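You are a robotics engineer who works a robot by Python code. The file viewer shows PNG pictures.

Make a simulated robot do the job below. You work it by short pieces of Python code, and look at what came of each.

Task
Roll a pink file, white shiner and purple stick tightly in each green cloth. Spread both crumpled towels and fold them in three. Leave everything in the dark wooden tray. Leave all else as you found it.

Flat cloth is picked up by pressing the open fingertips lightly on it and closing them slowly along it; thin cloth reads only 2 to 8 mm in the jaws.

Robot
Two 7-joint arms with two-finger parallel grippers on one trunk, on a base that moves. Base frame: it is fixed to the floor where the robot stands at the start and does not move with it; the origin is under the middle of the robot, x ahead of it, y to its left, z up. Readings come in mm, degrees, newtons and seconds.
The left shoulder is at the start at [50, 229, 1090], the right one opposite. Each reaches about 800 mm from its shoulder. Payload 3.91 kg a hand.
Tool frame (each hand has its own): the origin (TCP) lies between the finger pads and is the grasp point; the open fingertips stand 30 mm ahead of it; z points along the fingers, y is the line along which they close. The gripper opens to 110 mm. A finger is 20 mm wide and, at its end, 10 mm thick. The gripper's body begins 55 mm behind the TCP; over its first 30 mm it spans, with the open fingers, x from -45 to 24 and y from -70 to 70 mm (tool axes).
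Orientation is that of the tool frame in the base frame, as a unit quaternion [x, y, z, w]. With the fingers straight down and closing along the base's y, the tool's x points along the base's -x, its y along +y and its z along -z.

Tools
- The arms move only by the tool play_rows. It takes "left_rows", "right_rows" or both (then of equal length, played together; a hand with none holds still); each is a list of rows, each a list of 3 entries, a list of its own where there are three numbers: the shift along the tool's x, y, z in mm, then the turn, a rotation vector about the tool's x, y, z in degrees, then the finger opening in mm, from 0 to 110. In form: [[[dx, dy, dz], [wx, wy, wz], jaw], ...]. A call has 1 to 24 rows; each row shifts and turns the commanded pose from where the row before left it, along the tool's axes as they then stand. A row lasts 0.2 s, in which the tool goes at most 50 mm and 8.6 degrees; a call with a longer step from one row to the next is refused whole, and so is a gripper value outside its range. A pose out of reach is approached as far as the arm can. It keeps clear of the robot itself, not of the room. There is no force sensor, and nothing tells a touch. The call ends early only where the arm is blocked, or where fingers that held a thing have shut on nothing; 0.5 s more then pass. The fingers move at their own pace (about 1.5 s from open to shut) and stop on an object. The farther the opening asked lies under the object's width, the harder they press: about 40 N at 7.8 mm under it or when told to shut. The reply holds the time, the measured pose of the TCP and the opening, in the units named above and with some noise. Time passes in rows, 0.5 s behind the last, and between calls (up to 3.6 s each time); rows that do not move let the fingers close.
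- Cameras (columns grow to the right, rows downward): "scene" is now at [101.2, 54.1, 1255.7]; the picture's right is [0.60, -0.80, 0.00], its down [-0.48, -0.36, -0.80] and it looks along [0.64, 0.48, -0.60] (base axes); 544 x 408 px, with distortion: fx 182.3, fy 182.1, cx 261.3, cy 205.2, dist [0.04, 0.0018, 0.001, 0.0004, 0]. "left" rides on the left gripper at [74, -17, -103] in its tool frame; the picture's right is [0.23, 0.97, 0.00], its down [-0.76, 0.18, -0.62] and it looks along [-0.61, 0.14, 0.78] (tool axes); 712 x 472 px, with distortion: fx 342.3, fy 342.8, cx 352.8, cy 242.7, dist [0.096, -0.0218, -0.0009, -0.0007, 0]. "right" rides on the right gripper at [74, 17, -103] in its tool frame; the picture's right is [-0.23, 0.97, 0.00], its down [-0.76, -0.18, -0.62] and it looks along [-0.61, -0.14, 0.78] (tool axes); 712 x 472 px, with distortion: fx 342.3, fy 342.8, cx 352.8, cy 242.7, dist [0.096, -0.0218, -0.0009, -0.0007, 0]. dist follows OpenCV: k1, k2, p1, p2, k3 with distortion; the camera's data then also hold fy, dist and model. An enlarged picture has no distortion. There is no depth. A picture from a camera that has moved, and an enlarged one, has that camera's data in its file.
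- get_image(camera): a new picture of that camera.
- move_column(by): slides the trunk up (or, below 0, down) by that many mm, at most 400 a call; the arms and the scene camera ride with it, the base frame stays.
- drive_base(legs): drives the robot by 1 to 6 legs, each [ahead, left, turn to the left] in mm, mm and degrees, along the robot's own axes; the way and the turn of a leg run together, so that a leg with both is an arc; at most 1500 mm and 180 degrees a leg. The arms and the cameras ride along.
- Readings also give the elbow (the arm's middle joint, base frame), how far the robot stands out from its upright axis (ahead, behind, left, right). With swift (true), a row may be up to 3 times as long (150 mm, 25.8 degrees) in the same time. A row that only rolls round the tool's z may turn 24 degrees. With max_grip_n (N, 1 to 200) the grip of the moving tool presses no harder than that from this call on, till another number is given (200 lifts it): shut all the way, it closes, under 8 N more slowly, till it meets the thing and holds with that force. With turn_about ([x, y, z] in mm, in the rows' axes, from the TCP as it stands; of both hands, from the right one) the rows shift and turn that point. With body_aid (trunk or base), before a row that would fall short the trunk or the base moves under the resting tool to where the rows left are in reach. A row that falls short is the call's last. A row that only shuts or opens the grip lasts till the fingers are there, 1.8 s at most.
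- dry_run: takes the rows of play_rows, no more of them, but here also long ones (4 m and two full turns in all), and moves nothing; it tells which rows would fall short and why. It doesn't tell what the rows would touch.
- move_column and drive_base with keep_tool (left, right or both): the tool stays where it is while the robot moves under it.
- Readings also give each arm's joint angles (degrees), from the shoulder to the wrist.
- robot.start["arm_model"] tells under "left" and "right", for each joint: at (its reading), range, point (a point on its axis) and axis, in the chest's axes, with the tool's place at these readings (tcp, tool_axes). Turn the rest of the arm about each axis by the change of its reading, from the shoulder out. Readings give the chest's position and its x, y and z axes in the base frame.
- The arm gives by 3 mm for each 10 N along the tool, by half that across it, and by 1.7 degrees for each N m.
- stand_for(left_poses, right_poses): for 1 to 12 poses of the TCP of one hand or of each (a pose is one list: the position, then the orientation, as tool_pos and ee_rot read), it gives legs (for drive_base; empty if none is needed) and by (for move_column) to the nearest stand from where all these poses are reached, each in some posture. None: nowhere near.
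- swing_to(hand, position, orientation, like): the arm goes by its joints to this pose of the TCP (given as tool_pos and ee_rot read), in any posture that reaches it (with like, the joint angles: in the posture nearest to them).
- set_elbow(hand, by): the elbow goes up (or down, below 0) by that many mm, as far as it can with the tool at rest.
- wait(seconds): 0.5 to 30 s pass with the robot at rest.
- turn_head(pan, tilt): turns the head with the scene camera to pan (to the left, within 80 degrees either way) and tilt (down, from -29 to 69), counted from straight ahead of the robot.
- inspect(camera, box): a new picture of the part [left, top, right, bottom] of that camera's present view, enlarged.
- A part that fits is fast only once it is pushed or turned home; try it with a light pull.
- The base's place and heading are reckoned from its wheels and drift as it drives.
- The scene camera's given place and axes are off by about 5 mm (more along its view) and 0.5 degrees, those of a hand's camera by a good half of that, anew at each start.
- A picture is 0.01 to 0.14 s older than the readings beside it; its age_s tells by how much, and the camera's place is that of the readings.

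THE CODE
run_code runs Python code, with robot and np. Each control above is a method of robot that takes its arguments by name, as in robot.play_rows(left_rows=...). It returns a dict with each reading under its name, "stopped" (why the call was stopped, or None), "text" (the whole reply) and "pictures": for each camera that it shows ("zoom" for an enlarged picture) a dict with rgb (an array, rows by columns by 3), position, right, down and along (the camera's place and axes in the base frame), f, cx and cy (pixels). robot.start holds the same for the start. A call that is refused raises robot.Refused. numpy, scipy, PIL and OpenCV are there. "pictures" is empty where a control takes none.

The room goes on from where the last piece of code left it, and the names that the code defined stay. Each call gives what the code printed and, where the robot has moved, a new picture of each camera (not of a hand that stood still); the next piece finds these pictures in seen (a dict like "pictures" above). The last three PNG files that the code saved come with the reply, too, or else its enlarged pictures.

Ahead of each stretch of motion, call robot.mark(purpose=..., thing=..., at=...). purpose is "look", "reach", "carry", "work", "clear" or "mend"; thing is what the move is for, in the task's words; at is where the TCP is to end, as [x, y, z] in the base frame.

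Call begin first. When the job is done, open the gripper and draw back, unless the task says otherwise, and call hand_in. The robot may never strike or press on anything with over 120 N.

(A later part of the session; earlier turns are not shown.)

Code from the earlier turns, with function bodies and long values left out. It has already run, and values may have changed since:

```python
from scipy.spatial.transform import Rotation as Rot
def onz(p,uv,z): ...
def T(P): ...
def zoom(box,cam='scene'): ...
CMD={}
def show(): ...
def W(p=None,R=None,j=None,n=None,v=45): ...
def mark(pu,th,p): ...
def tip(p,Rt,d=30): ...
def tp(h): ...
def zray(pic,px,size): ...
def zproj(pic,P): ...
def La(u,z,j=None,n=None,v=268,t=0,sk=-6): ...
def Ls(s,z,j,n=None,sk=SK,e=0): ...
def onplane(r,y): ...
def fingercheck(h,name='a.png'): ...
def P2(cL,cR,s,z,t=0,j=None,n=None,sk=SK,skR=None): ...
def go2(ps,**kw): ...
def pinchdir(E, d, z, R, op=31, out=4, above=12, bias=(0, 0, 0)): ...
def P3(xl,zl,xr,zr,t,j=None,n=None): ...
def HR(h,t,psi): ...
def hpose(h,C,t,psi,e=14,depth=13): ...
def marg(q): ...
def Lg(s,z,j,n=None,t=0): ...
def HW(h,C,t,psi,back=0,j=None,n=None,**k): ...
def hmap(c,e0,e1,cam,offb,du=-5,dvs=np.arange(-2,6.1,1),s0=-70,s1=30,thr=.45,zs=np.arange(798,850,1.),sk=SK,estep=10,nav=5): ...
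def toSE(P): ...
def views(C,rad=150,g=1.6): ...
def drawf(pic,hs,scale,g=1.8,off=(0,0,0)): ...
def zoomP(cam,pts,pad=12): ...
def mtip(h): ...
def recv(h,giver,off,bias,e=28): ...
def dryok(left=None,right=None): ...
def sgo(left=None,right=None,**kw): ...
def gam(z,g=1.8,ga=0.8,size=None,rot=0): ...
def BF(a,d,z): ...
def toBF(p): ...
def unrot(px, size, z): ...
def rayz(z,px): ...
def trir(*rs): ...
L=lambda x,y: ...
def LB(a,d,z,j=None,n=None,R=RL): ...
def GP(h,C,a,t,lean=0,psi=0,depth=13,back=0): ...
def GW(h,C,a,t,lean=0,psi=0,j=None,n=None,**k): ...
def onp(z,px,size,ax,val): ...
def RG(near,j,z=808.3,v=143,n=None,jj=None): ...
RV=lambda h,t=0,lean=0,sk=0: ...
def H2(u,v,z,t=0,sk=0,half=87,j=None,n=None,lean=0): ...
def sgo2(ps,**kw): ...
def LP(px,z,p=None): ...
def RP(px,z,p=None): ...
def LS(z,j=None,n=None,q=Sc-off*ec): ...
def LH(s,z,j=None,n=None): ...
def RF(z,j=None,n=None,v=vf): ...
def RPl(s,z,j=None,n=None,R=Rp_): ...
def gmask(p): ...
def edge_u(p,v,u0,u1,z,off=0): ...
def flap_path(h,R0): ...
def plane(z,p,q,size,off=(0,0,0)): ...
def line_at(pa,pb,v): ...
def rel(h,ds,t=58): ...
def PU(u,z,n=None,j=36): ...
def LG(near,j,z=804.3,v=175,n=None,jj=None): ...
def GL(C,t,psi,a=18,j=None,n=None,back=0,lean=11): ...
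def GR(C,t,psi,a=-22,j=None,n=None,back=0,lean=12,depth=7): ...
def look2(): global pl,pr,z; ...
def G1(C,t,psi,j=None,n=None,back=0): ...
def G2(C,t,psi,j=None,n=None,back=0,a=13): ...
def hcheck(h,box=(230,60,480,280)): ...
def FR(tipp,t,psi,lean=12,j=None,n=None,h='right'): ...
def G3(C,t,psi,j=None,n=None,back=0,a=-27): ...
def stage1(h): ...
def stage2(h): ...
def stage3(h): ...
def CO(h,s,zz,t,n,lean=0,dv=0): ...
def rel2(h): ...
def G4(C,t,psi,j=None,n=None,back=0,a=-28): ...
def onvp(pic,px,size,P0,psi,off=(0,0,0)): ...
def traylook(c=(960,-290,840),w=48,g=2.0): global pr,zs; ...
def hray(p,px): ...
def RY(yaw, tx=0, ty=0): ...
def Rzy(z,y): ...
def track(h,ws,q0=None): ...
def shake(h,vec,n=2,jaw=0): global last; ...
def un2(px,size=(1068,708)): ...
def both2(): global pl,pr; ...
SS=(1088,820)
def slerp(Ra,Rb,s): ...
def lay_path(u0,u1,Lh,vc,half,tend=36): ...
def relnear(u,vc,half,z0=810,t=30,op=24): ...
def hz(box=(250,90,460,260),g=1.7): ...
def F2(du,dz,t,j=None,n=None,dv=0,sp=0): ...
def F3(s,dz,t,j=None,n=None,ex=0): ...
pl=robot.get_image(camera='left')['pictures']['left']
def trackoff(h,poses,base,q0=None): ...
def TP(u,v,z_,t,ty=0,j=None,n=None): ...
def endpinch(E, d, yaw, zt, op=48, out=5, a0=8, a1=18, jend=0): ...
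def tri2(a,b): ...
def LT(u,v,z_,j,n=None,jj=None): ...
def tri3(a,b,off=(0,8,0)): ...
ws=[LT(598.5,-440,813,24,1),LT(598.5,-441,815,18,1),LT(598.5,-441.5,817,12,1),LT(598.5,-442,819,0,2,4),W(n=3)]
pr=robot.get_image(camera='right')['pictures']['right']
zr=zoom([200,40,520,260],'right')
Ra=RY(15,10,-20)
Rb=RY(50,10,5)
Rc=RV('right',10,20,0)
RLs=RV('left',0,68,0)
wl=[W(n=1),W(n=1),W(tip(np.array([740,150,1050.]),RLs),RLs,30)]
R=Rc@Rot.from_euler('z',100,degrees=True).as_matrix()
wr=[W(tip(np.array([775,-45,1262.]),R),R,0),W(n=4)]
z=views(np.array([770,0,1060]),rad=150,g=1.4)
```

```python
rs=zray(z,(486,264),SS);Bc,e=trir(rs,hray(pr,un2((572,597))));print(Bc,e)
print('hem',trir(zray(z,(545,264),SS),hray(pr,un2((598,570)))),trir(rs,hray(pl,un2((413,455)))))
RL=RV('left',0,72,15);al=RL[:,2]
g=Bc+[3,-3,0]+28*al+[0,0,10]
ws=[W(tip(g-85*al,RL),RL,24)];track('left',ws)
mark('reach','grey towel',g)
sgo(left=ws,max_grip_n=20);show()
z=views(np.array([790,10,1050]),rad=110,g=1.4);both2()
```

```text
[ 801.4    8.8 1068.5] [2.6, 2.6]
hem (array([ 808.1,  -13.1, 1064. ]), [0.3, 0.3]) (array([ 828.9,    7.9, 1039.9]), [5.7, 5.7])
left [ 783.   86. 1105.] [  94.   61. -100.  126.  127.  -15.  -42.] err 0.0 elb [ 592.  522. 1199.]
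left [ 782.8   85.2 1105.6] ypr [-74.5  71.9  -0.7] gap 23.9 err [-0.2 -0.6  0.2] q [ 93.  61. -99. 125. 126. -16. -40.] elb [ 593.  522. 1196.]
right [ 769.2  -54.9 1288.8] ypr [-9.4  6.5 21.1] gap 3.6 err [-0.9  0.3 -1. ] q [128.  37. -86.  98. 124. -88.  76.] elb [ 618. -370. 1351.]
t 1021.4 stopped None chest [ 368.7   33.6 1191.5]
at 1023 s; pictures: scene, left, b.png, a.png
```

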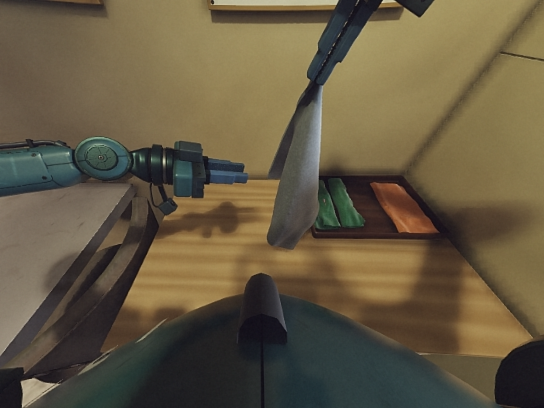

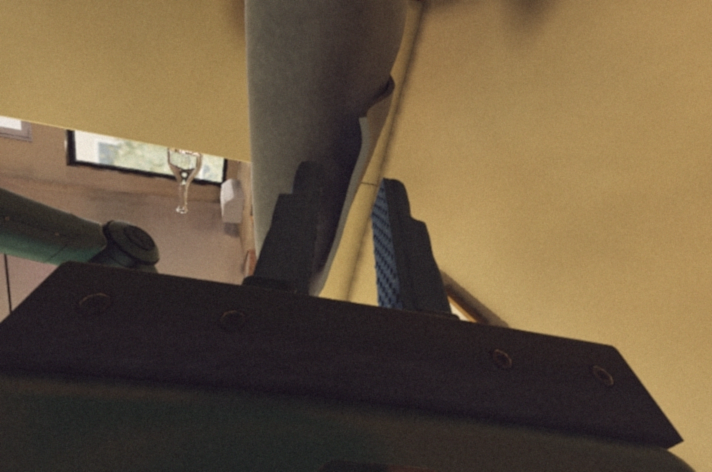

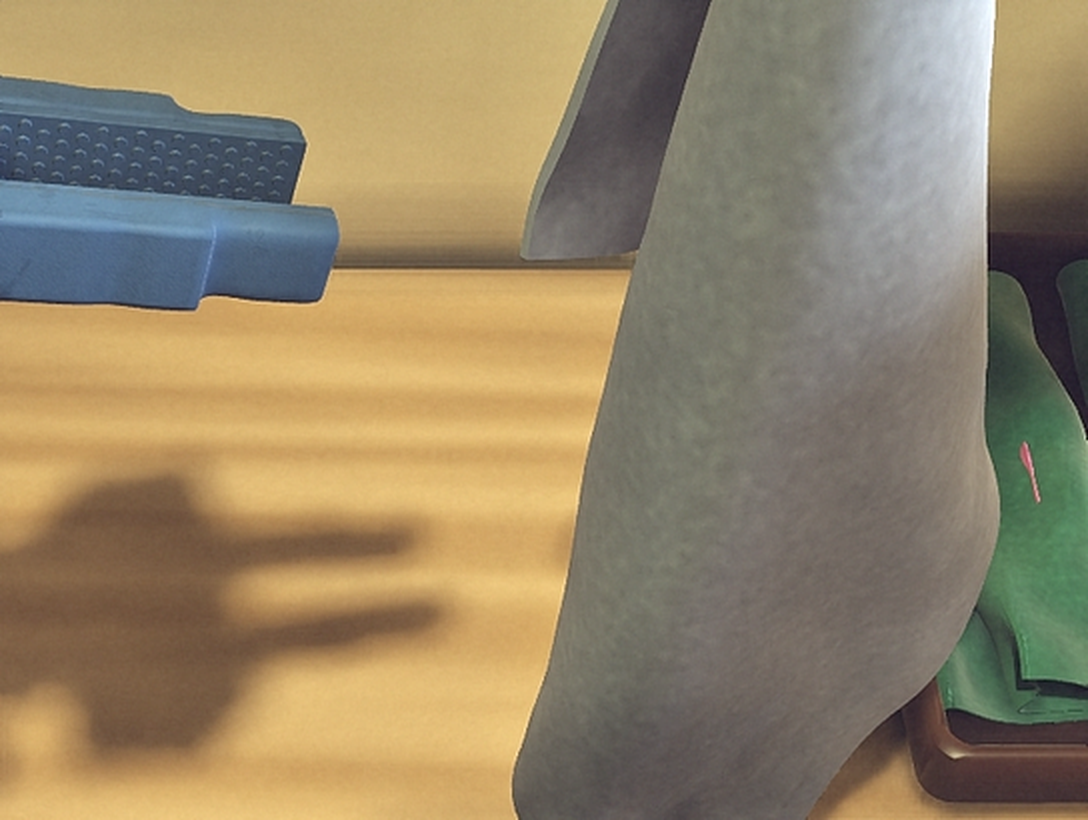

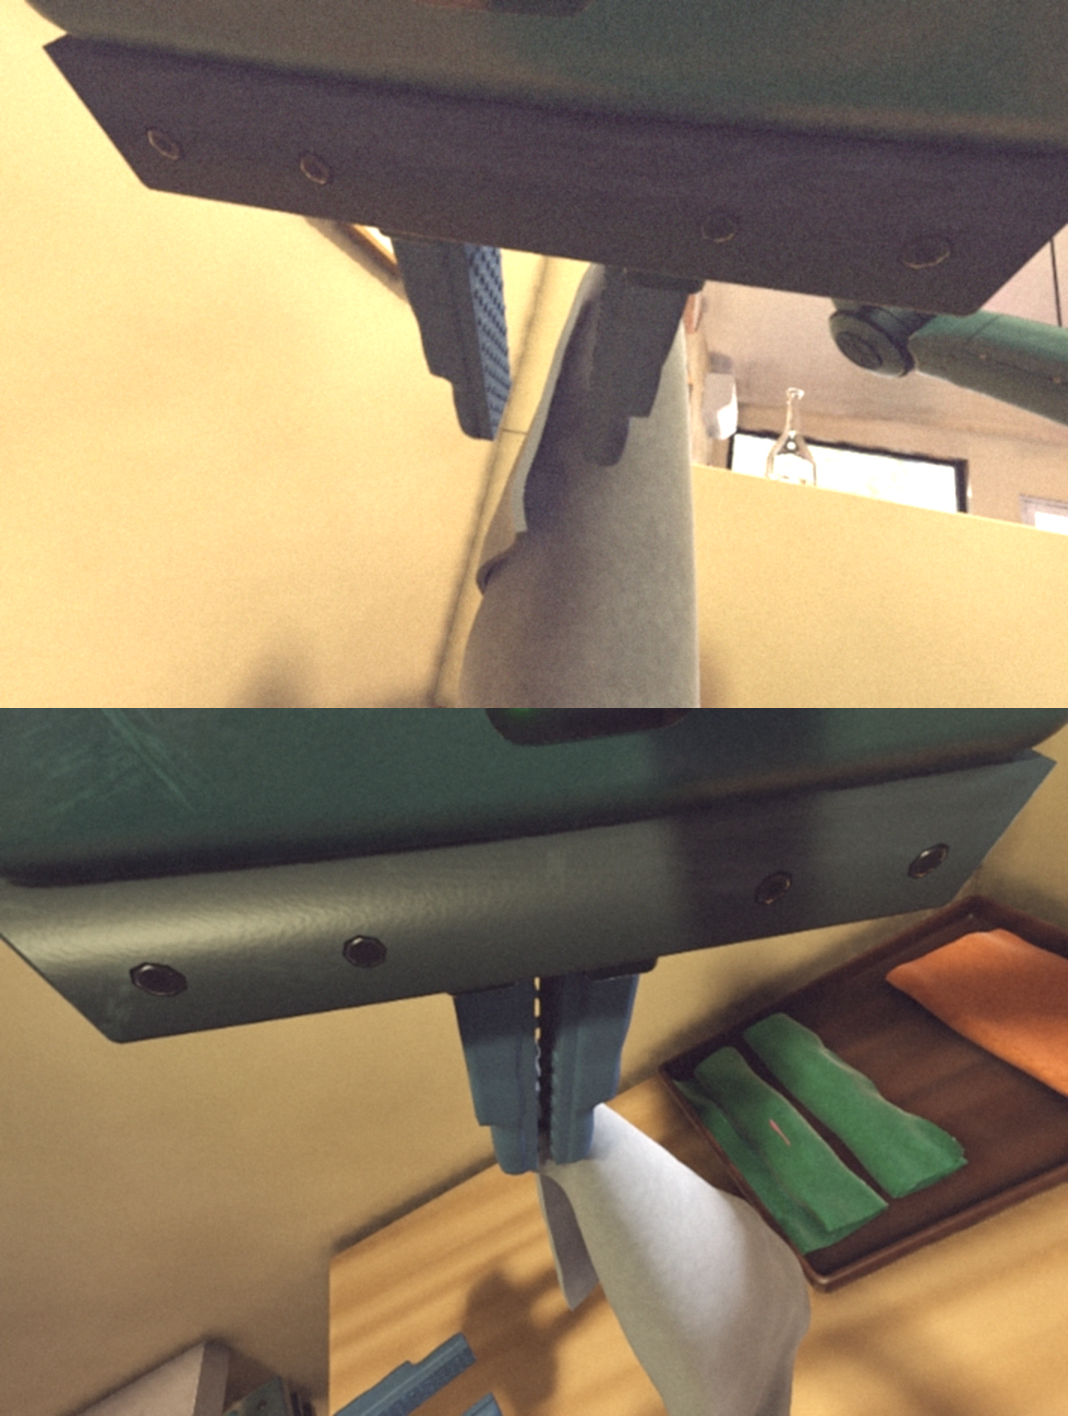

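```python
o,d=zray(z,(523,258),SS);rs=(o+np.array([3,-2,0]),d);rl=hray(pl,un2((519,531)));Bc,e=trir(rs,rl);Bl=rl[0]+rl[1]*((Bc-rl[0])@rl[1]);print(Bl,e)
o,d=zray(z,(635,251),SS);print('hem',[trir((o+np.array([3,-2,0]),d),hray(pl,un2(px))) for px in((505,548),(492,558),(482,570))])
RL=RV('left',0,74,20);al=RL[:,2];up=-RL[:,0];nb=RL[:,1]*np.sign(RL[0,1])
g=Bl+29*al+11*up+5.5*nb;print(g,al)
ws=[W(tip(g-45*al,RL),RL,22,n=2),W(tip(g-22*al,RL),RL,22,n=2),W(tip(g,RL),RL,22,n=2),W(n=1)]
track('left',ws)
```

```text
[ 810.     7.1 1065.5] [1.4, 1.4]
hem [(array([ 826.2,  -22.9, 1057.7]), [0.1, 0.1]), (array([ 831.6,  -23.8, 1052.8]), [0.4, 0.4]), (array([ 836. ,  -24.8, 1048. ]), [1.3, 1.3])]
[ 825.8  -20.1 1068.1] [ 0.3 -0.9 -0.3]
left [ 801.   48. 1089.] [ 106.   50. -119.  124.  126.    4.  -36.] err 0.0 elb [ 634.  483. 1240.]
left [ 809.   27. 1082.] [ 106.   44. -120.  121.  128.    7.  -36.] err 0.0 elb [ 654.  462. 1247.]
left [ 816.    7. 1076.] [ 106.   39. -121.  118.  130.   10.  -36.] err 0.0 elb [ 669.  441. 1250.]
at 1023 s; pictures: none, as the robot has not moved
```

```python
mark('reach','grey towel',g)
sgo(left=ws);show()
z=views(np.array([810,0,1060]),rad=100,g=1.4);both2()
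```

```text
left [ 815.4    6.9 1076.7] ypr [-69.8  74.   -0.5] gap 20.8 err [-0.5 -0.1  0.3] q [ 109.   38. -124.  118.  122.   12.  -27.] elb [ 671.  435. 1262.]
right [ 769.2  -54.7 1288.8] ypr [-9.4  6.5 21.1] gap 3.6 err [-0.9  0.6 -1. ] q [128.  37. -86.  98. 124. -88.  76.] elb [ 618. -370. 1351.]
t 1024.7 stopped None chest [ 368.9   33.7 1191.5]
at 1027 s; pictures: scene, left, b.png, a.png
```

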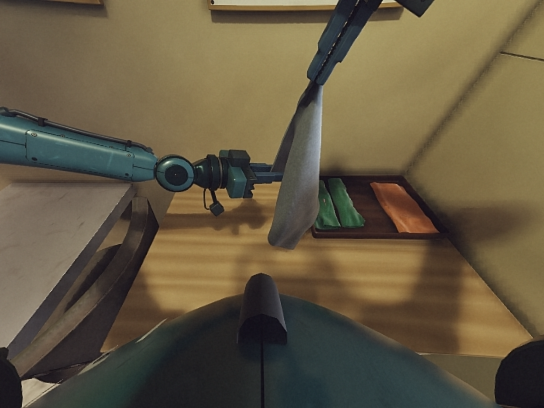

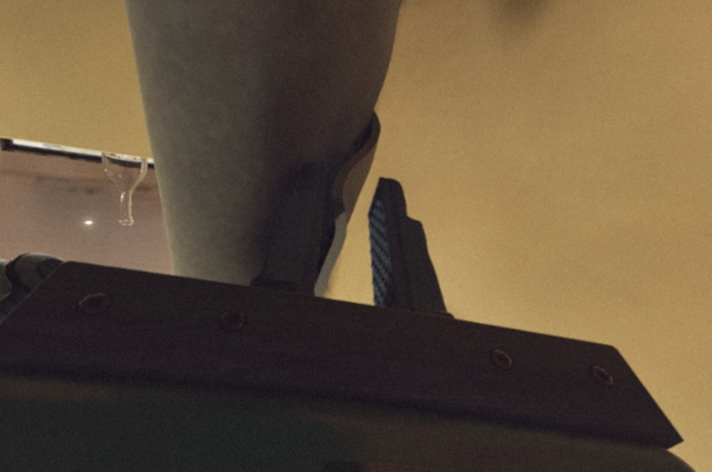

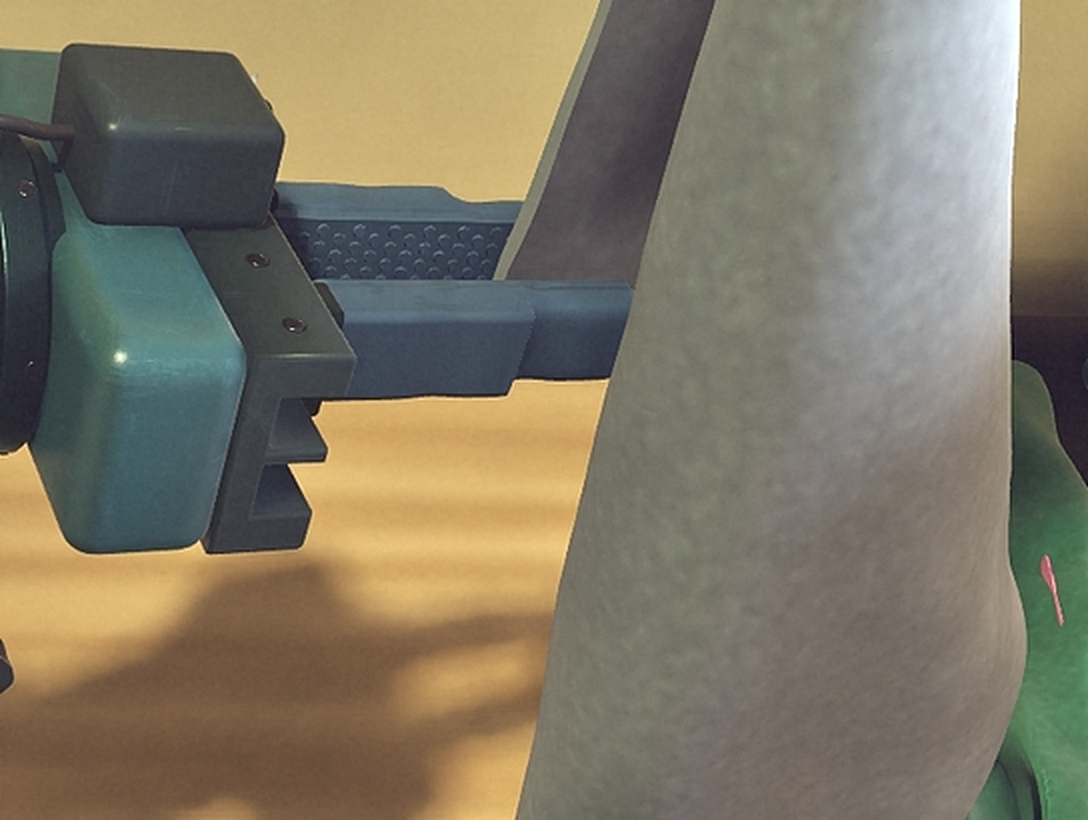

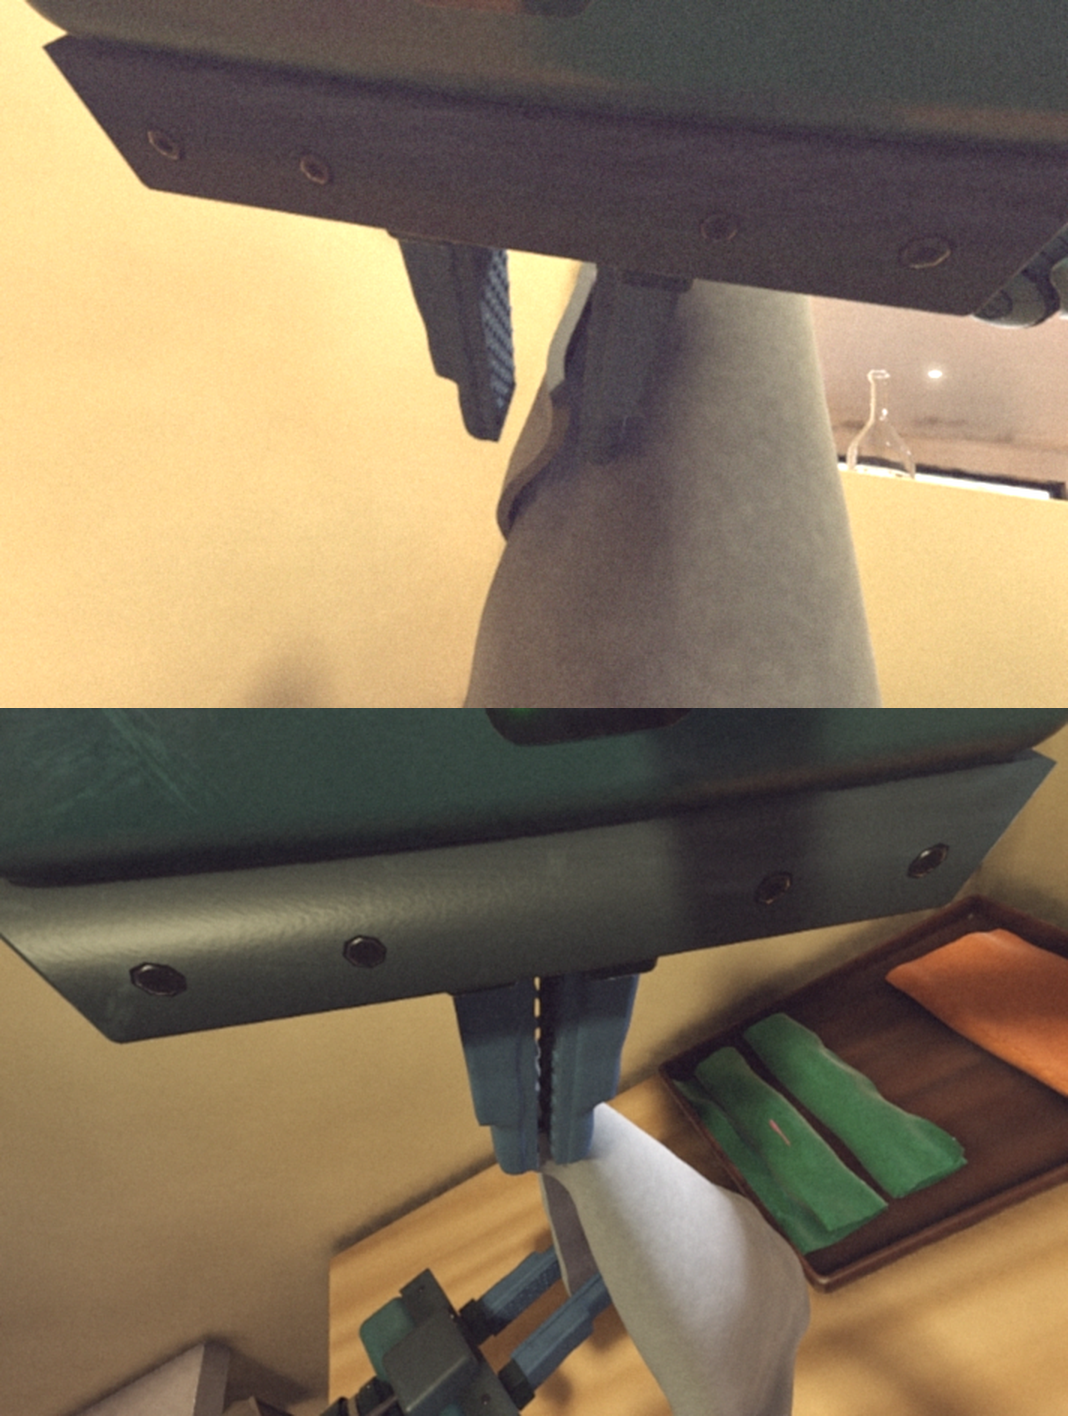

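```python
g2=g-2*nb
sgo(left=[W(tip(g2,RL),RL,14,n=1),W(j=0,n=1),W(n=3)],max_grip_n=20);show()
RLf=RV('left',15,6,0);RRf=RV('right',15,6,0)
Ra=CMD['left'][1].copy();Rb=CMD['right'][1].copy()
Lp=[(815,55,1100),(815,115,1165),(825,160,1232)];Rp=[(785,-55,1255),(805,-62,1250),(820,-62,1248)]
wl=[W(tip(np.array(p,float),slerp(Ra,RLf,(k+1)/3)),slerp(Ra,RLf,(k+1)/3),0,n=4) for k,p in enumerate(Lp)]
wr=[W(tip(np.array(p,float),slerp(Rb,RRf,(k+1)/3)),slerp(Rb,RRf,(k+1)/3),0,n=4) for k,p in enumerate(Rp)]
print([round(np.linalg.norm(np.array(a)-b)) for a,b in zip(Lp,Rp)])
track('left',wl);track('right',wr)
mark('work','grey towel',Lp[-1])
sgo(left=wl,right=wr);show()
z=views(np.array([820,50,1080]),rad=220,g=1.3);both2()
```

```text
left [ 814.1    6.7 1076.7] ypr [-69.3  73.8  -0.4] gap 3.4 err [0.  0.4 0.3] q [ 110.   37. -126.  119.  124.   13.  -27.] elb [ 671.  432. 1268.]
right [ 769.4  -55.  1288.8] ypr [-9.4  6.5 21.1] gap 3.6 err [-0.7  0.3 -1. ] q [128.  37. -86.  98. 124. -88.  76.] elb [ 618. -370. 1351.]
t 1029.6 stopped None chest [ 368.9   33.6 1191.5]
[192, 197, 223]
left [ 806.   77. 1118.] [ 132.   43. -131.  121.  126.  -16.  -27.] err 0.0 elb [ 610.  461. 1339.]
left [ 807.  129. 1190.] [ 146.   41. -128.  112.  132.  -49.  -31.] err 0.0 elb [ 572.  451. 1387.]
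left [ 817.  163. 1261.] [ 153.   30. -127.   97.  133.  -75.  -41.] err 0.0 elb [ 562.  402. 1431.]
right [ 781.  -63. 1284.] [124.  34. -84.  95. 120. -95.  42.] err 0.0 elb [ 632. -358. 1345.]
right [ 800.  -67. 1279.] [ 122.   31.  -82.   92.  114. -100.    8.] err 0.0 elb [ 645. -344. 1340.]
right [ 812.  -65. 1277.] [ 121.   30.  -80.   92.  107. -101.  -25.] err 0.0 elb [ 652. -336. 1337.]
left [ 816.7  162.7 1260.7] ypr [-91.4   5.7  15.2] gap 3.1 err [-0.6 -0.5 -0.1] q [ 147.   33. -118.   97.  127.  -80.  -36.] elb [ 580.  415. 1411.]
right [ 812.3  -64.7 1276.3] ypr [ 91.7   5.6 -15.2] gap 3.6 err [ 0.   0.4 -0.5] q [ 120.   29.  -80.   92.  107. -101.  -25.] elb [ 653. -335. 1335.]
t 1033.2 stopped None chest [ 368.7   33.7 1191.1]
at 1035 s; pictures: scene, right, left, b.png, a.png
```

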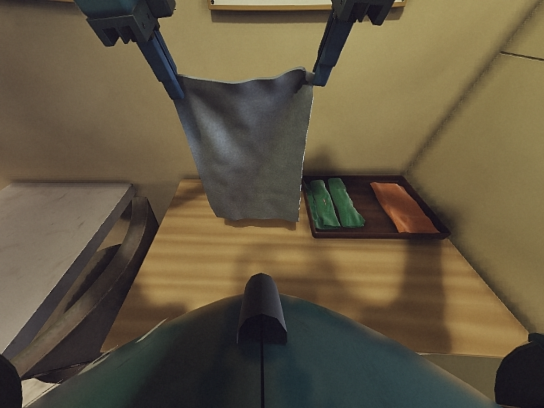

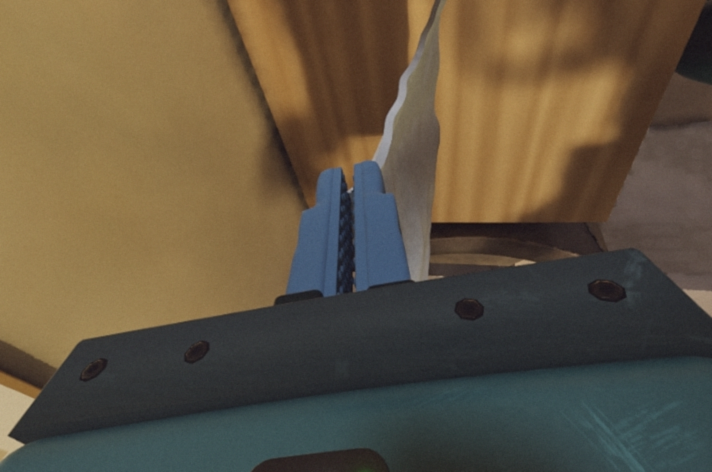

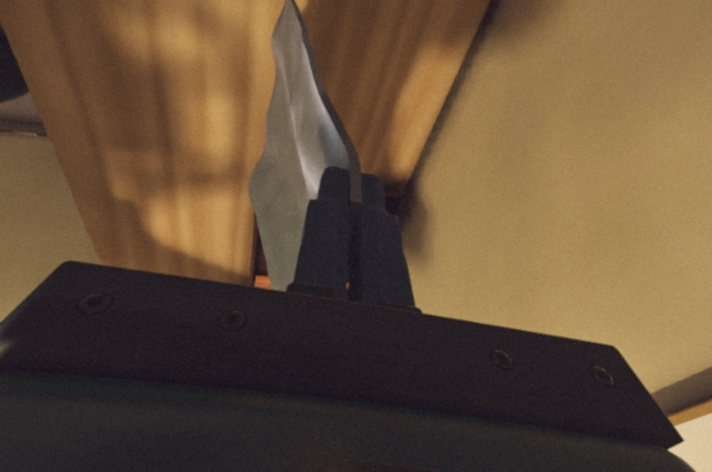

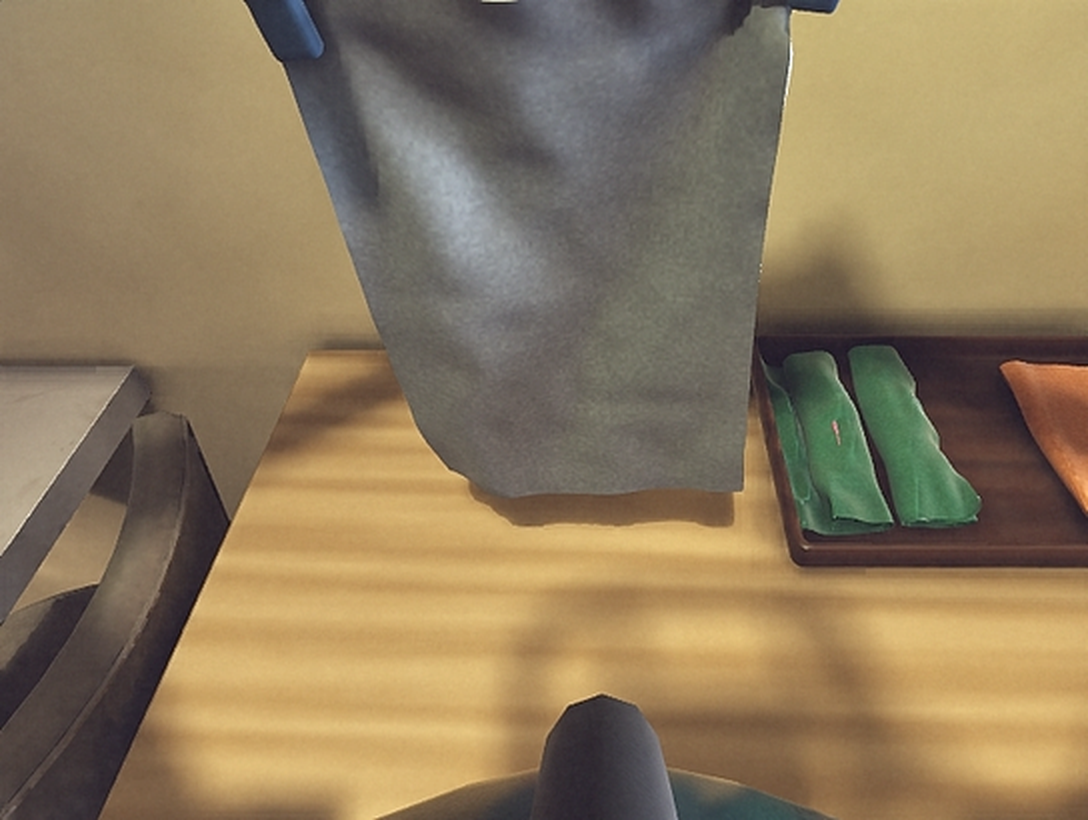

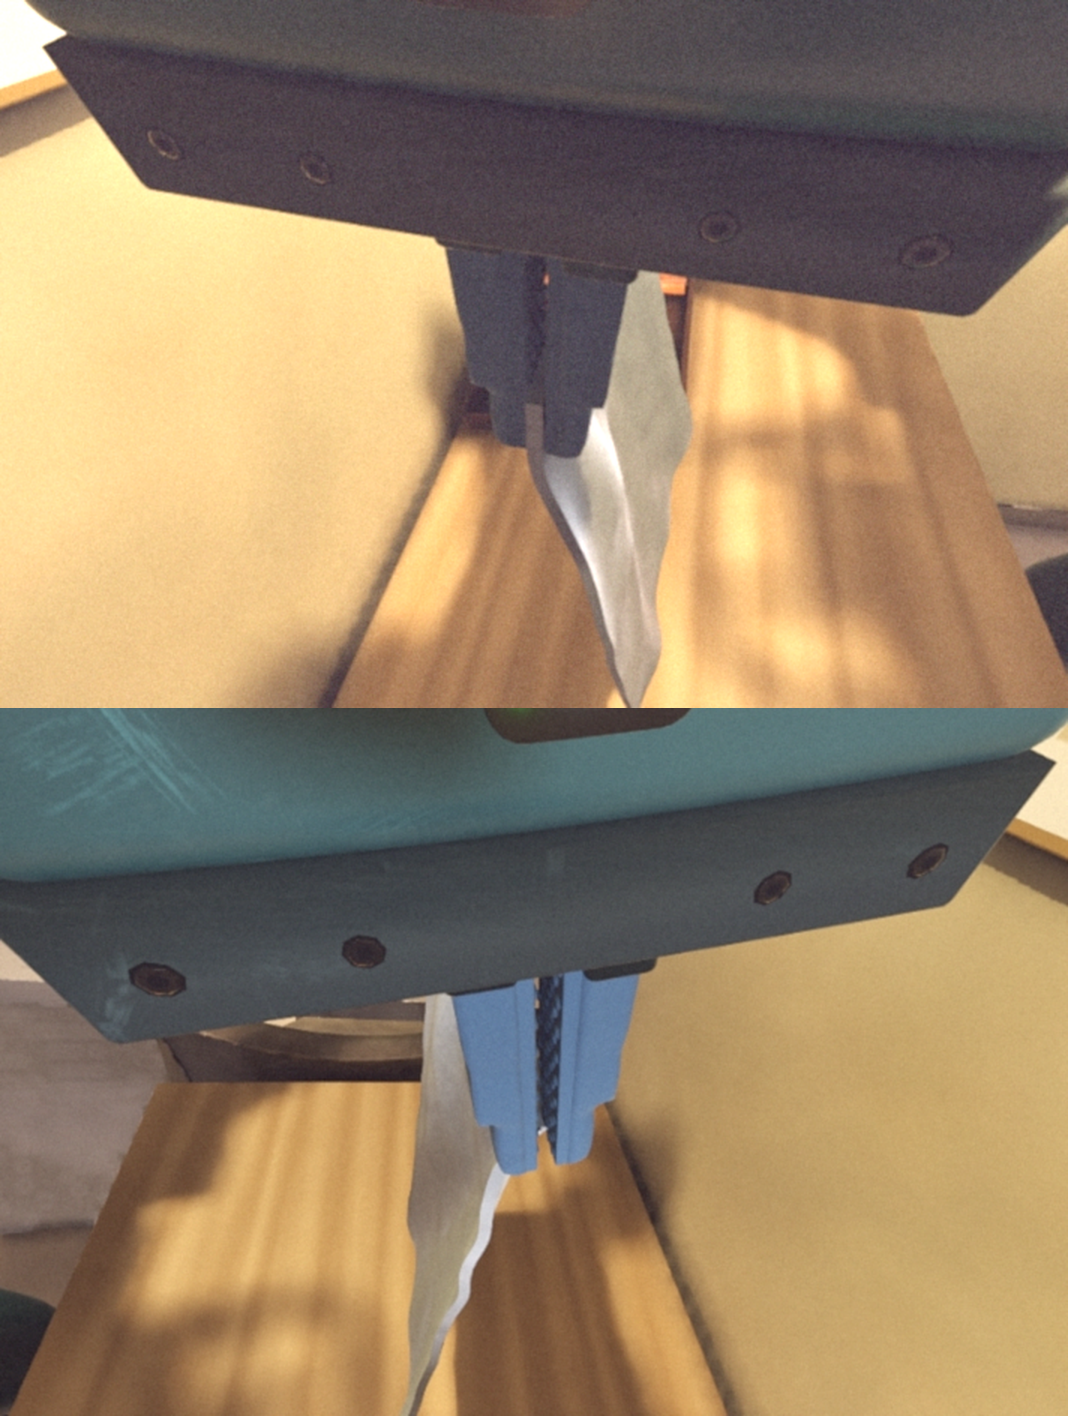

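```python
VC=52
def H3(u,z_,t,j=None,n=None,ex=0,vl=168,vr=-72):
    a=RV('left',t,3,0);b=RV('right',t,3,0);tt=np.radians(t)
    return W(tip(np.array([u,vl,z_]),a),a,j,n=n),W(tip(np.array([u-5-ex*np.sin(tt)-ex*.3,vr,z_+3.3+ex*np.cos(tt)*min(1,(z_-809)/60)]),b),b,j,n=n)
u0,u1,Lh=1010,648,331
ps=[H3(u0-60,800+Lh+50,22,0,ex=14),H3(u0,800+Lh+8,25,0,3,14),H3(u0-25,800+Lh-12,25,0,2,14)]
ps+=[H3(u0-25-(u0-25-u1-50)*s,800+Lh-12-(Lh-12-42)*s,25+5*s,0,4,14) for s in(1/3,2/3,1)]
ps+=[H3(u1+20,818,30,0,2,14),H3(u1,809,30,0,2,14)]
track('left',[p[0] for p in ps]);track('right',[p[1] for p in ps][-3:])
mark('work','grey towel',[u1-16,-72,812])
sgo2(ps);show()
z=views(np.array([800,50,820]),rad=230,g=1.3)
```

```text
left [ 939.  170. 1209.] [ 134.   25. -123.   80.  117.  -70.  -45.] err 0.0 elb [ 639.  375. 1383.]
left [ 997.  170. 1166.] [ 125.   21. -124.   70.  113.  -64.  -49.] err 0.0 elb [ 672.  353. 1353.]
left [ 972.  170. 1146.] [ 127.   24. -126.   80.  111.  -60.  -42.] err 0.0 elb [ 662.  369. 1358.]
left [ 876.  170. 1053.] [ 131.   30. -136.  111.   90.  -47.  -13.] err 0.0 elb [ 641.  400. 1362.]
left [779. 170. 961.] [ 121.   32. -139.  132.   55.  -52.   21.] err 0.0 elb [ 664.  410. 1319.]
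left [683. 170. 868.] [  97.   28. -142.  141.   24.  -72.   44.] err 0.0 elb [ 704.  391. 1212.]
left [653. 170. 844.] [  90.   25. -144.  141.   18.  -78.   49.] err 0.0 elb [ 710.  379. 1175.]
left [633. 170. 835.] [  86.   24. -145.  142.   15.  -83.   51.] err 0.0 elb [ 711.  372. 1154.]
right [667. -74. 878.] [  77.   33. -119.  141.   26.  -87.   27.] err 0.0 elb [ 673. -355. 1122.]
right [637. -74. 849.] [  71.   31. -124.  140.   17.  -90.   31.] err 0.0 elb [ 670. -344. 1092.]
right [617. -74. 838.] [  68.   29. -127.  140.   13.  -93.   33.] err 0.0 elb [ 667. -337. 1075.]
left [632.2 168.8 834.2] ypr [-91.8   3.1  30. ] gap 3.1 err [-0.8 -0.8 -0.7] q [  68.   40. -127.  142.    9.  -87.   29.] elb [ 651.  445. 1087.]
right [615.8 -72.1 837.4] ypr [ 91.8   3.  -29.6] gap 3.6 err [-1.   1.5 -0.8] q [  68.   29. -127.  140.   13.  -92.   33.] elb [ 666. -337. 1075.]
t 1040.1 stopped None chest [ 368.9   33.5 1191.8]
at 1040 s; pictures: scene, right, left, b.png, a.png
```

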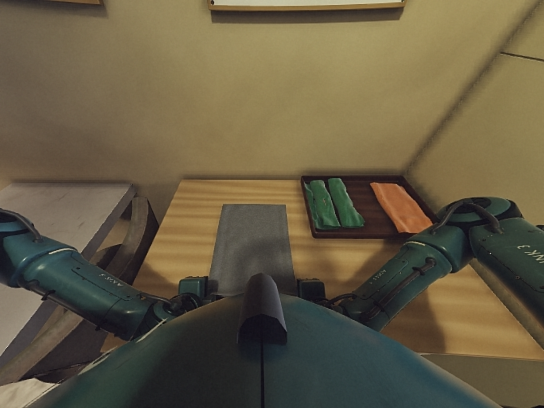

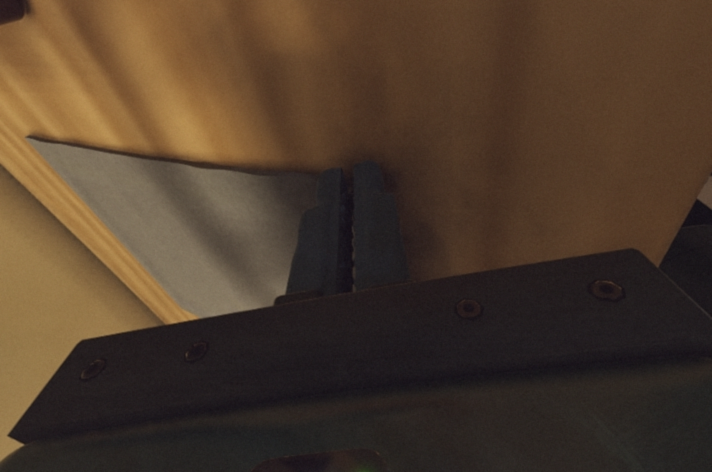

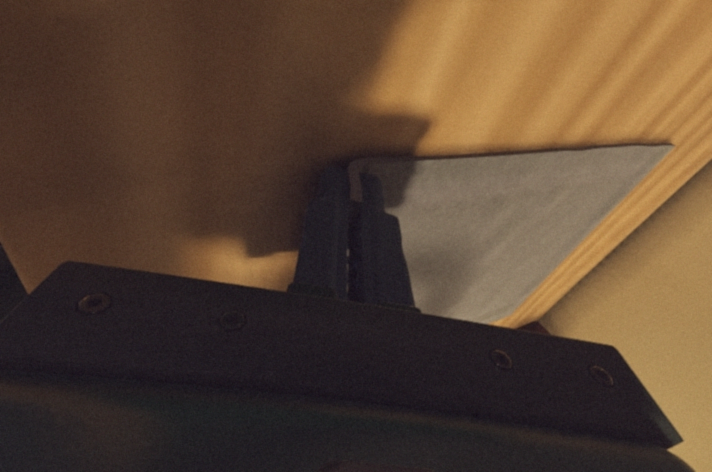

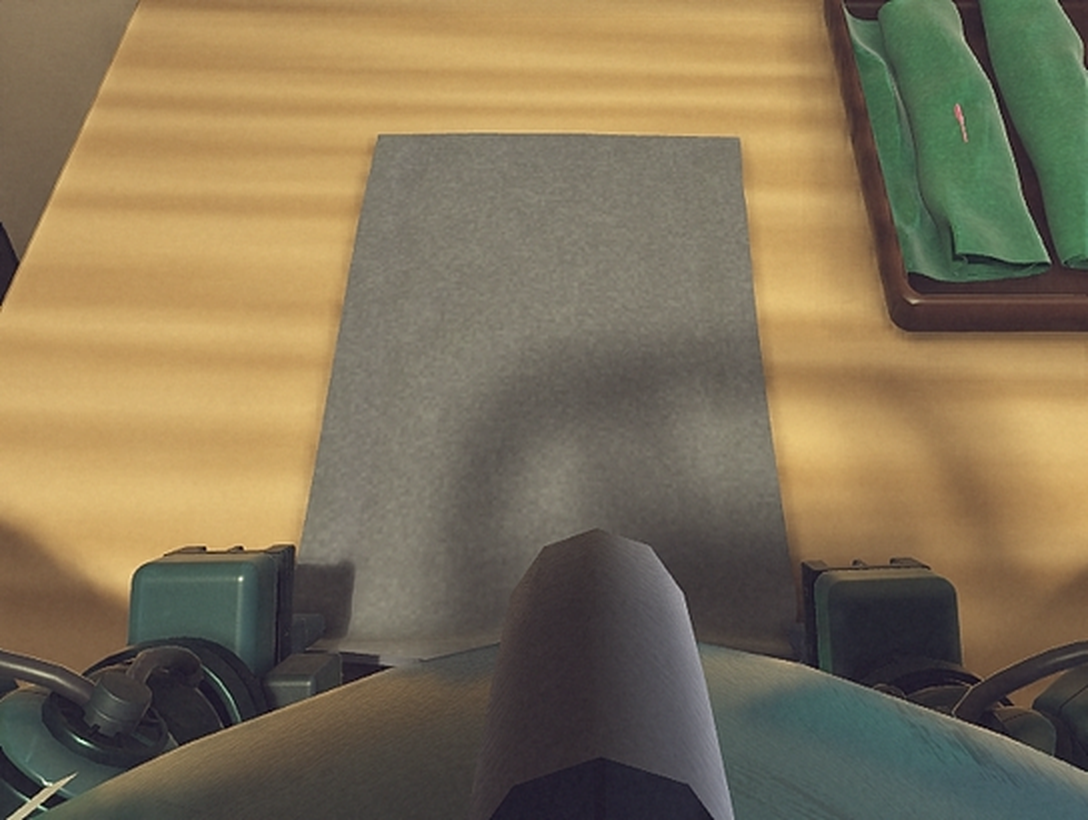

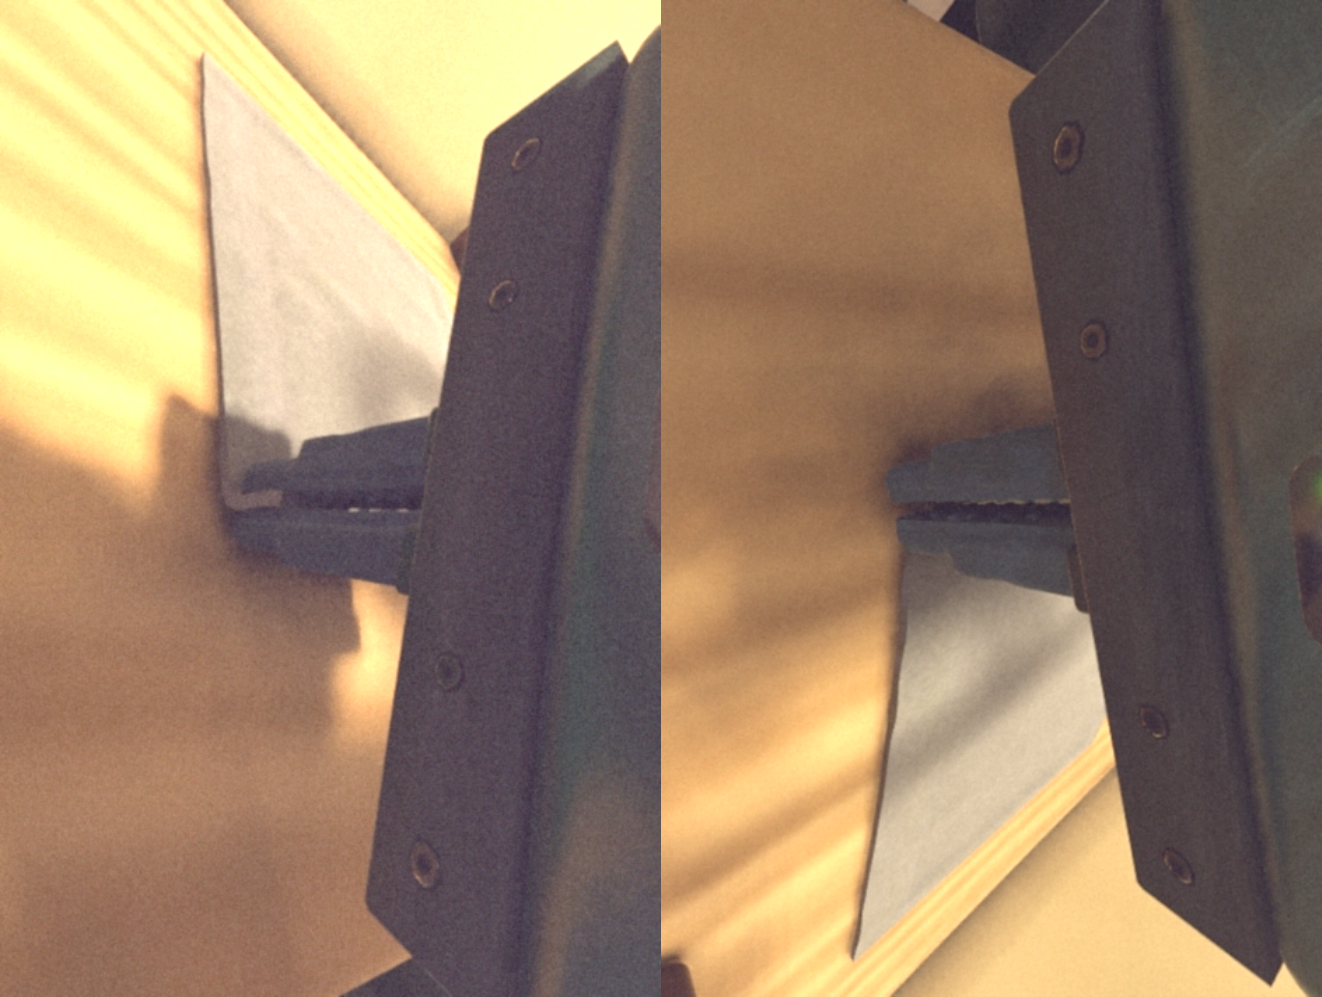

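```python
for px in((378,135),(739,138)): print(onp(z,px,SS,2,803).round(1))
d=10.5;c,s=np.cos(np.radians(30)),.5
ps=[H3(u1+d*c*.4,809+d*s*.4,30,12,1,14),H3(u1+d*c*.8,809+d*s,30,24,2,14),H3(u1-2,809+d*s+14,21,28,2,14),H3(u1-4,851,8,32,2,14)]
RLr=RV('left',0,3,0);Rt1=RY(45,8,0);Rt2=RY(0,18,0)
ps+=[H3(700,885,4,34,None,0),(W(tip(np.array([850,200,900.]),RLr),RLr,38),W(tip(np.array([830,-190,905.]),Rt1),Rt1,70)),(W(tip(np.array([900,215,905.]),RLr),RLr,38),W(tip(np.array([955,-288,885.]),Rt2),Rt2,88))]
track('right',[p[1] for p in ps][-3:])
mark('reach','green cloth',[955,-288,885])
sgo2(ps,max_grip_n=6);show()
z=views(np.array([850,-50,820]),rad=300,g=1.3)
pr=robot.get_image(camera='right')['pictures']['right'];gam(pr,2.0,0.8,size=(1424,944)).save('a.png')
```

```text
[973.  176.6 803. ]
[966.  -73.3 803. ]
right [693. -74. 918.] [  86.   38. -104.  129.   73.  -76.    2.] err 0.0 elb [ 666. -378. 1168.]
right [ 826. -190.  935.] [  88.   51. -100.  108.   78.  -75.   14.] err 0.0 elb [ 623. -427. 1180.]
right [ 946. -288.  914.] [ 82.  49. -96.  81.  76. -62.  35.] err 0.0 elb [ 626. -422. 1160.]
left [899.8 217.3 935.5] ypr [-89.9   3.1   0. ] gap 37.7 err [-0.2  0.7  0.5] q [  91.   37. -103.   83.   94.  -75.  -44.] elb [ 685.  427. 1190.]
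right [ 944.5 -288.2  912.2] ypr [ 0.1 18.   0.1] gap 87.9 err [-1.2 -0.2 -1.3] q [ 83.  50. -97.  81.  77. -62.  35.] elb [ 626. -422. 1161.]
t 1044.8 stopped None chest [ 368.7   33.6 1190.7]
at 1045 s; pictures: scene, right, left, b.png, a.png
```

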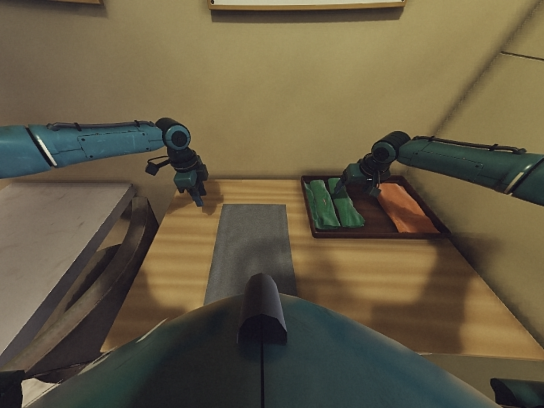

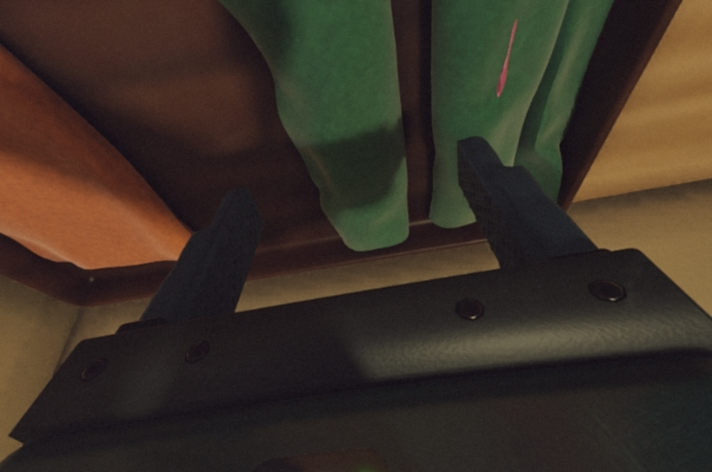

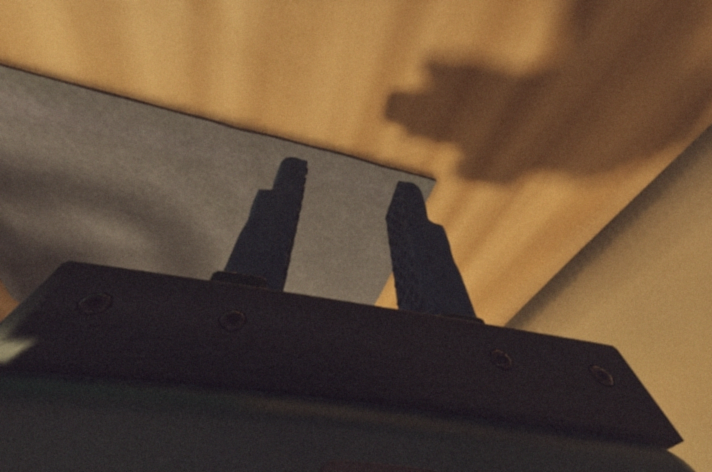

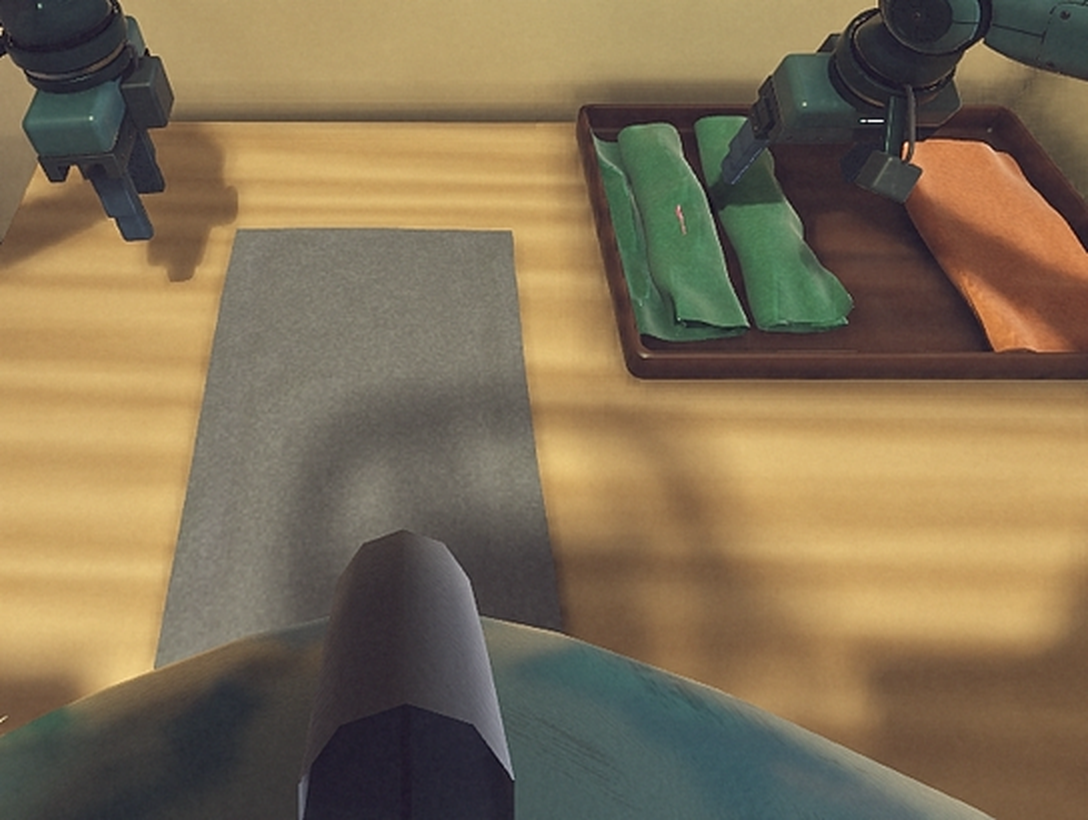

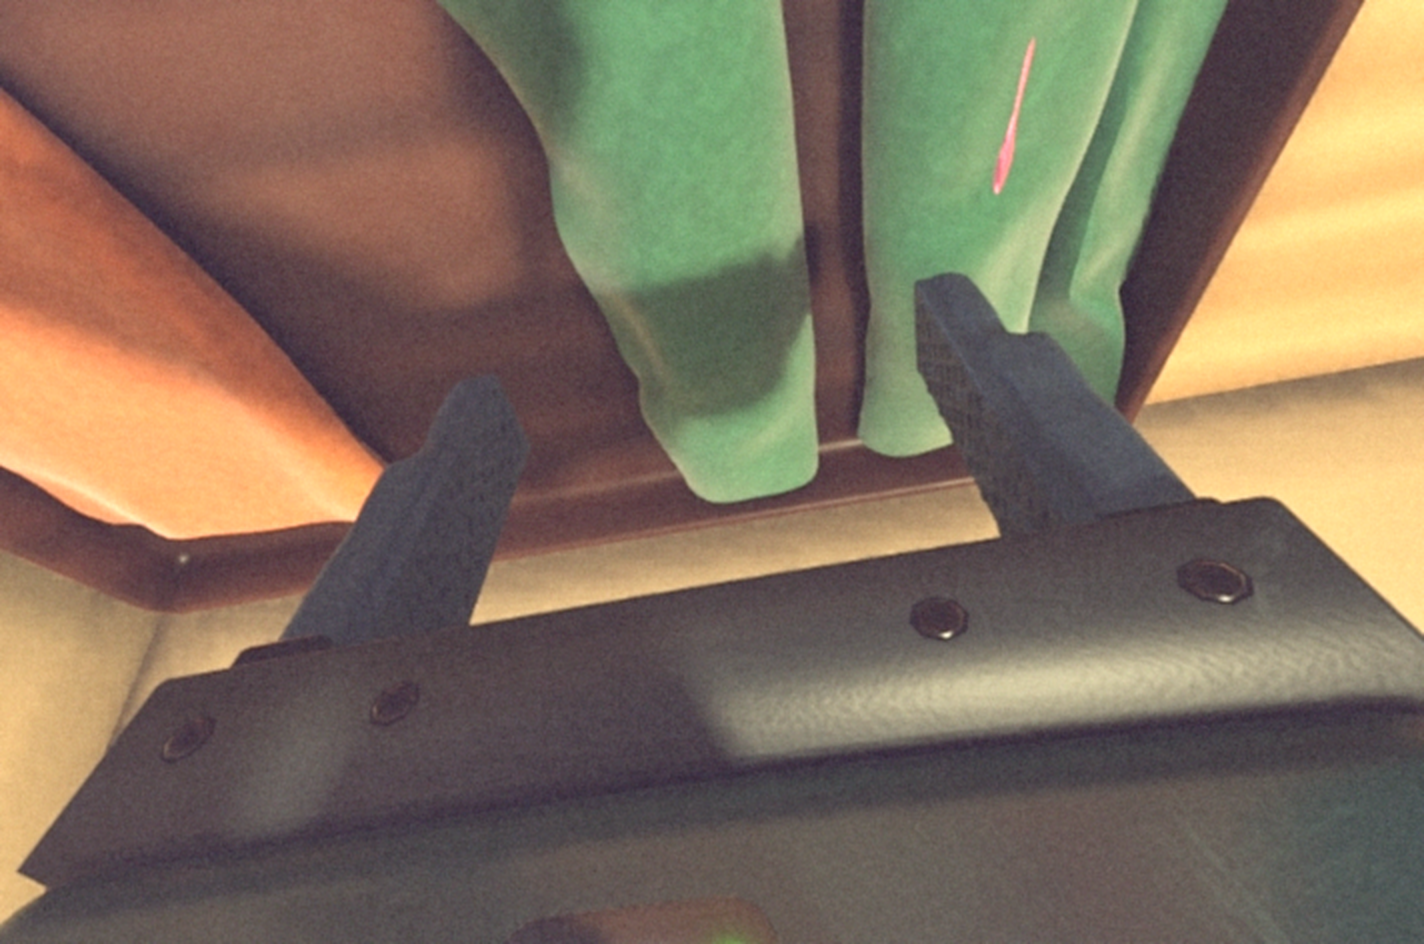

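```python
for nm,pxs in(('r1 left',((783,10),(793,110),(803,220))),('r1 right',((500,70),(548,150),(556,225),(600,305))),('r2 right',((865,10),(861,110),(862,220)))):
    print(nm,[T(onz(pr,(a/2,b/2),820)).round().tolist() for a,b in pxs])
print('pink',trir(hray(pr,(1033/2,40/2)),zray(z,(684,233),SS)),trir(hray(pr,(997/2,192/2)),zray(z,(678,207),SS)))
print('far end',T(onz(pr,(760/2,497/2),832)),'floor far',T(onz(pr,(600/2,488/2),808)))
```

```text
r1 left [[917.0, -258.0, 820.0], [938.0, -258.0, 820.0], [968.0, -258.0, 820.0]]
r1 right [[913.0, -321.0, 820.0], [932.0, -318.0, 820.0], [952.0, -324.0, 820.0], [980.0, -322.0, 820.0]]
r2 right [[921.0, -241.0, 820.0], [942.0, -242.0, 820.0], [972.0, -242.0, 820.0]]
pink (array([ 927.4, -211.6,  839.5]), [1.1, 1.1]) (array([ 959.1, -214. ,  839.5]), [0.2, 0.2])
far end [1085.8 -289.6  832. ] floor far [1091.8 -362.4  808. ]
at 1045 s; pictures: none, as the robot has not moved
```

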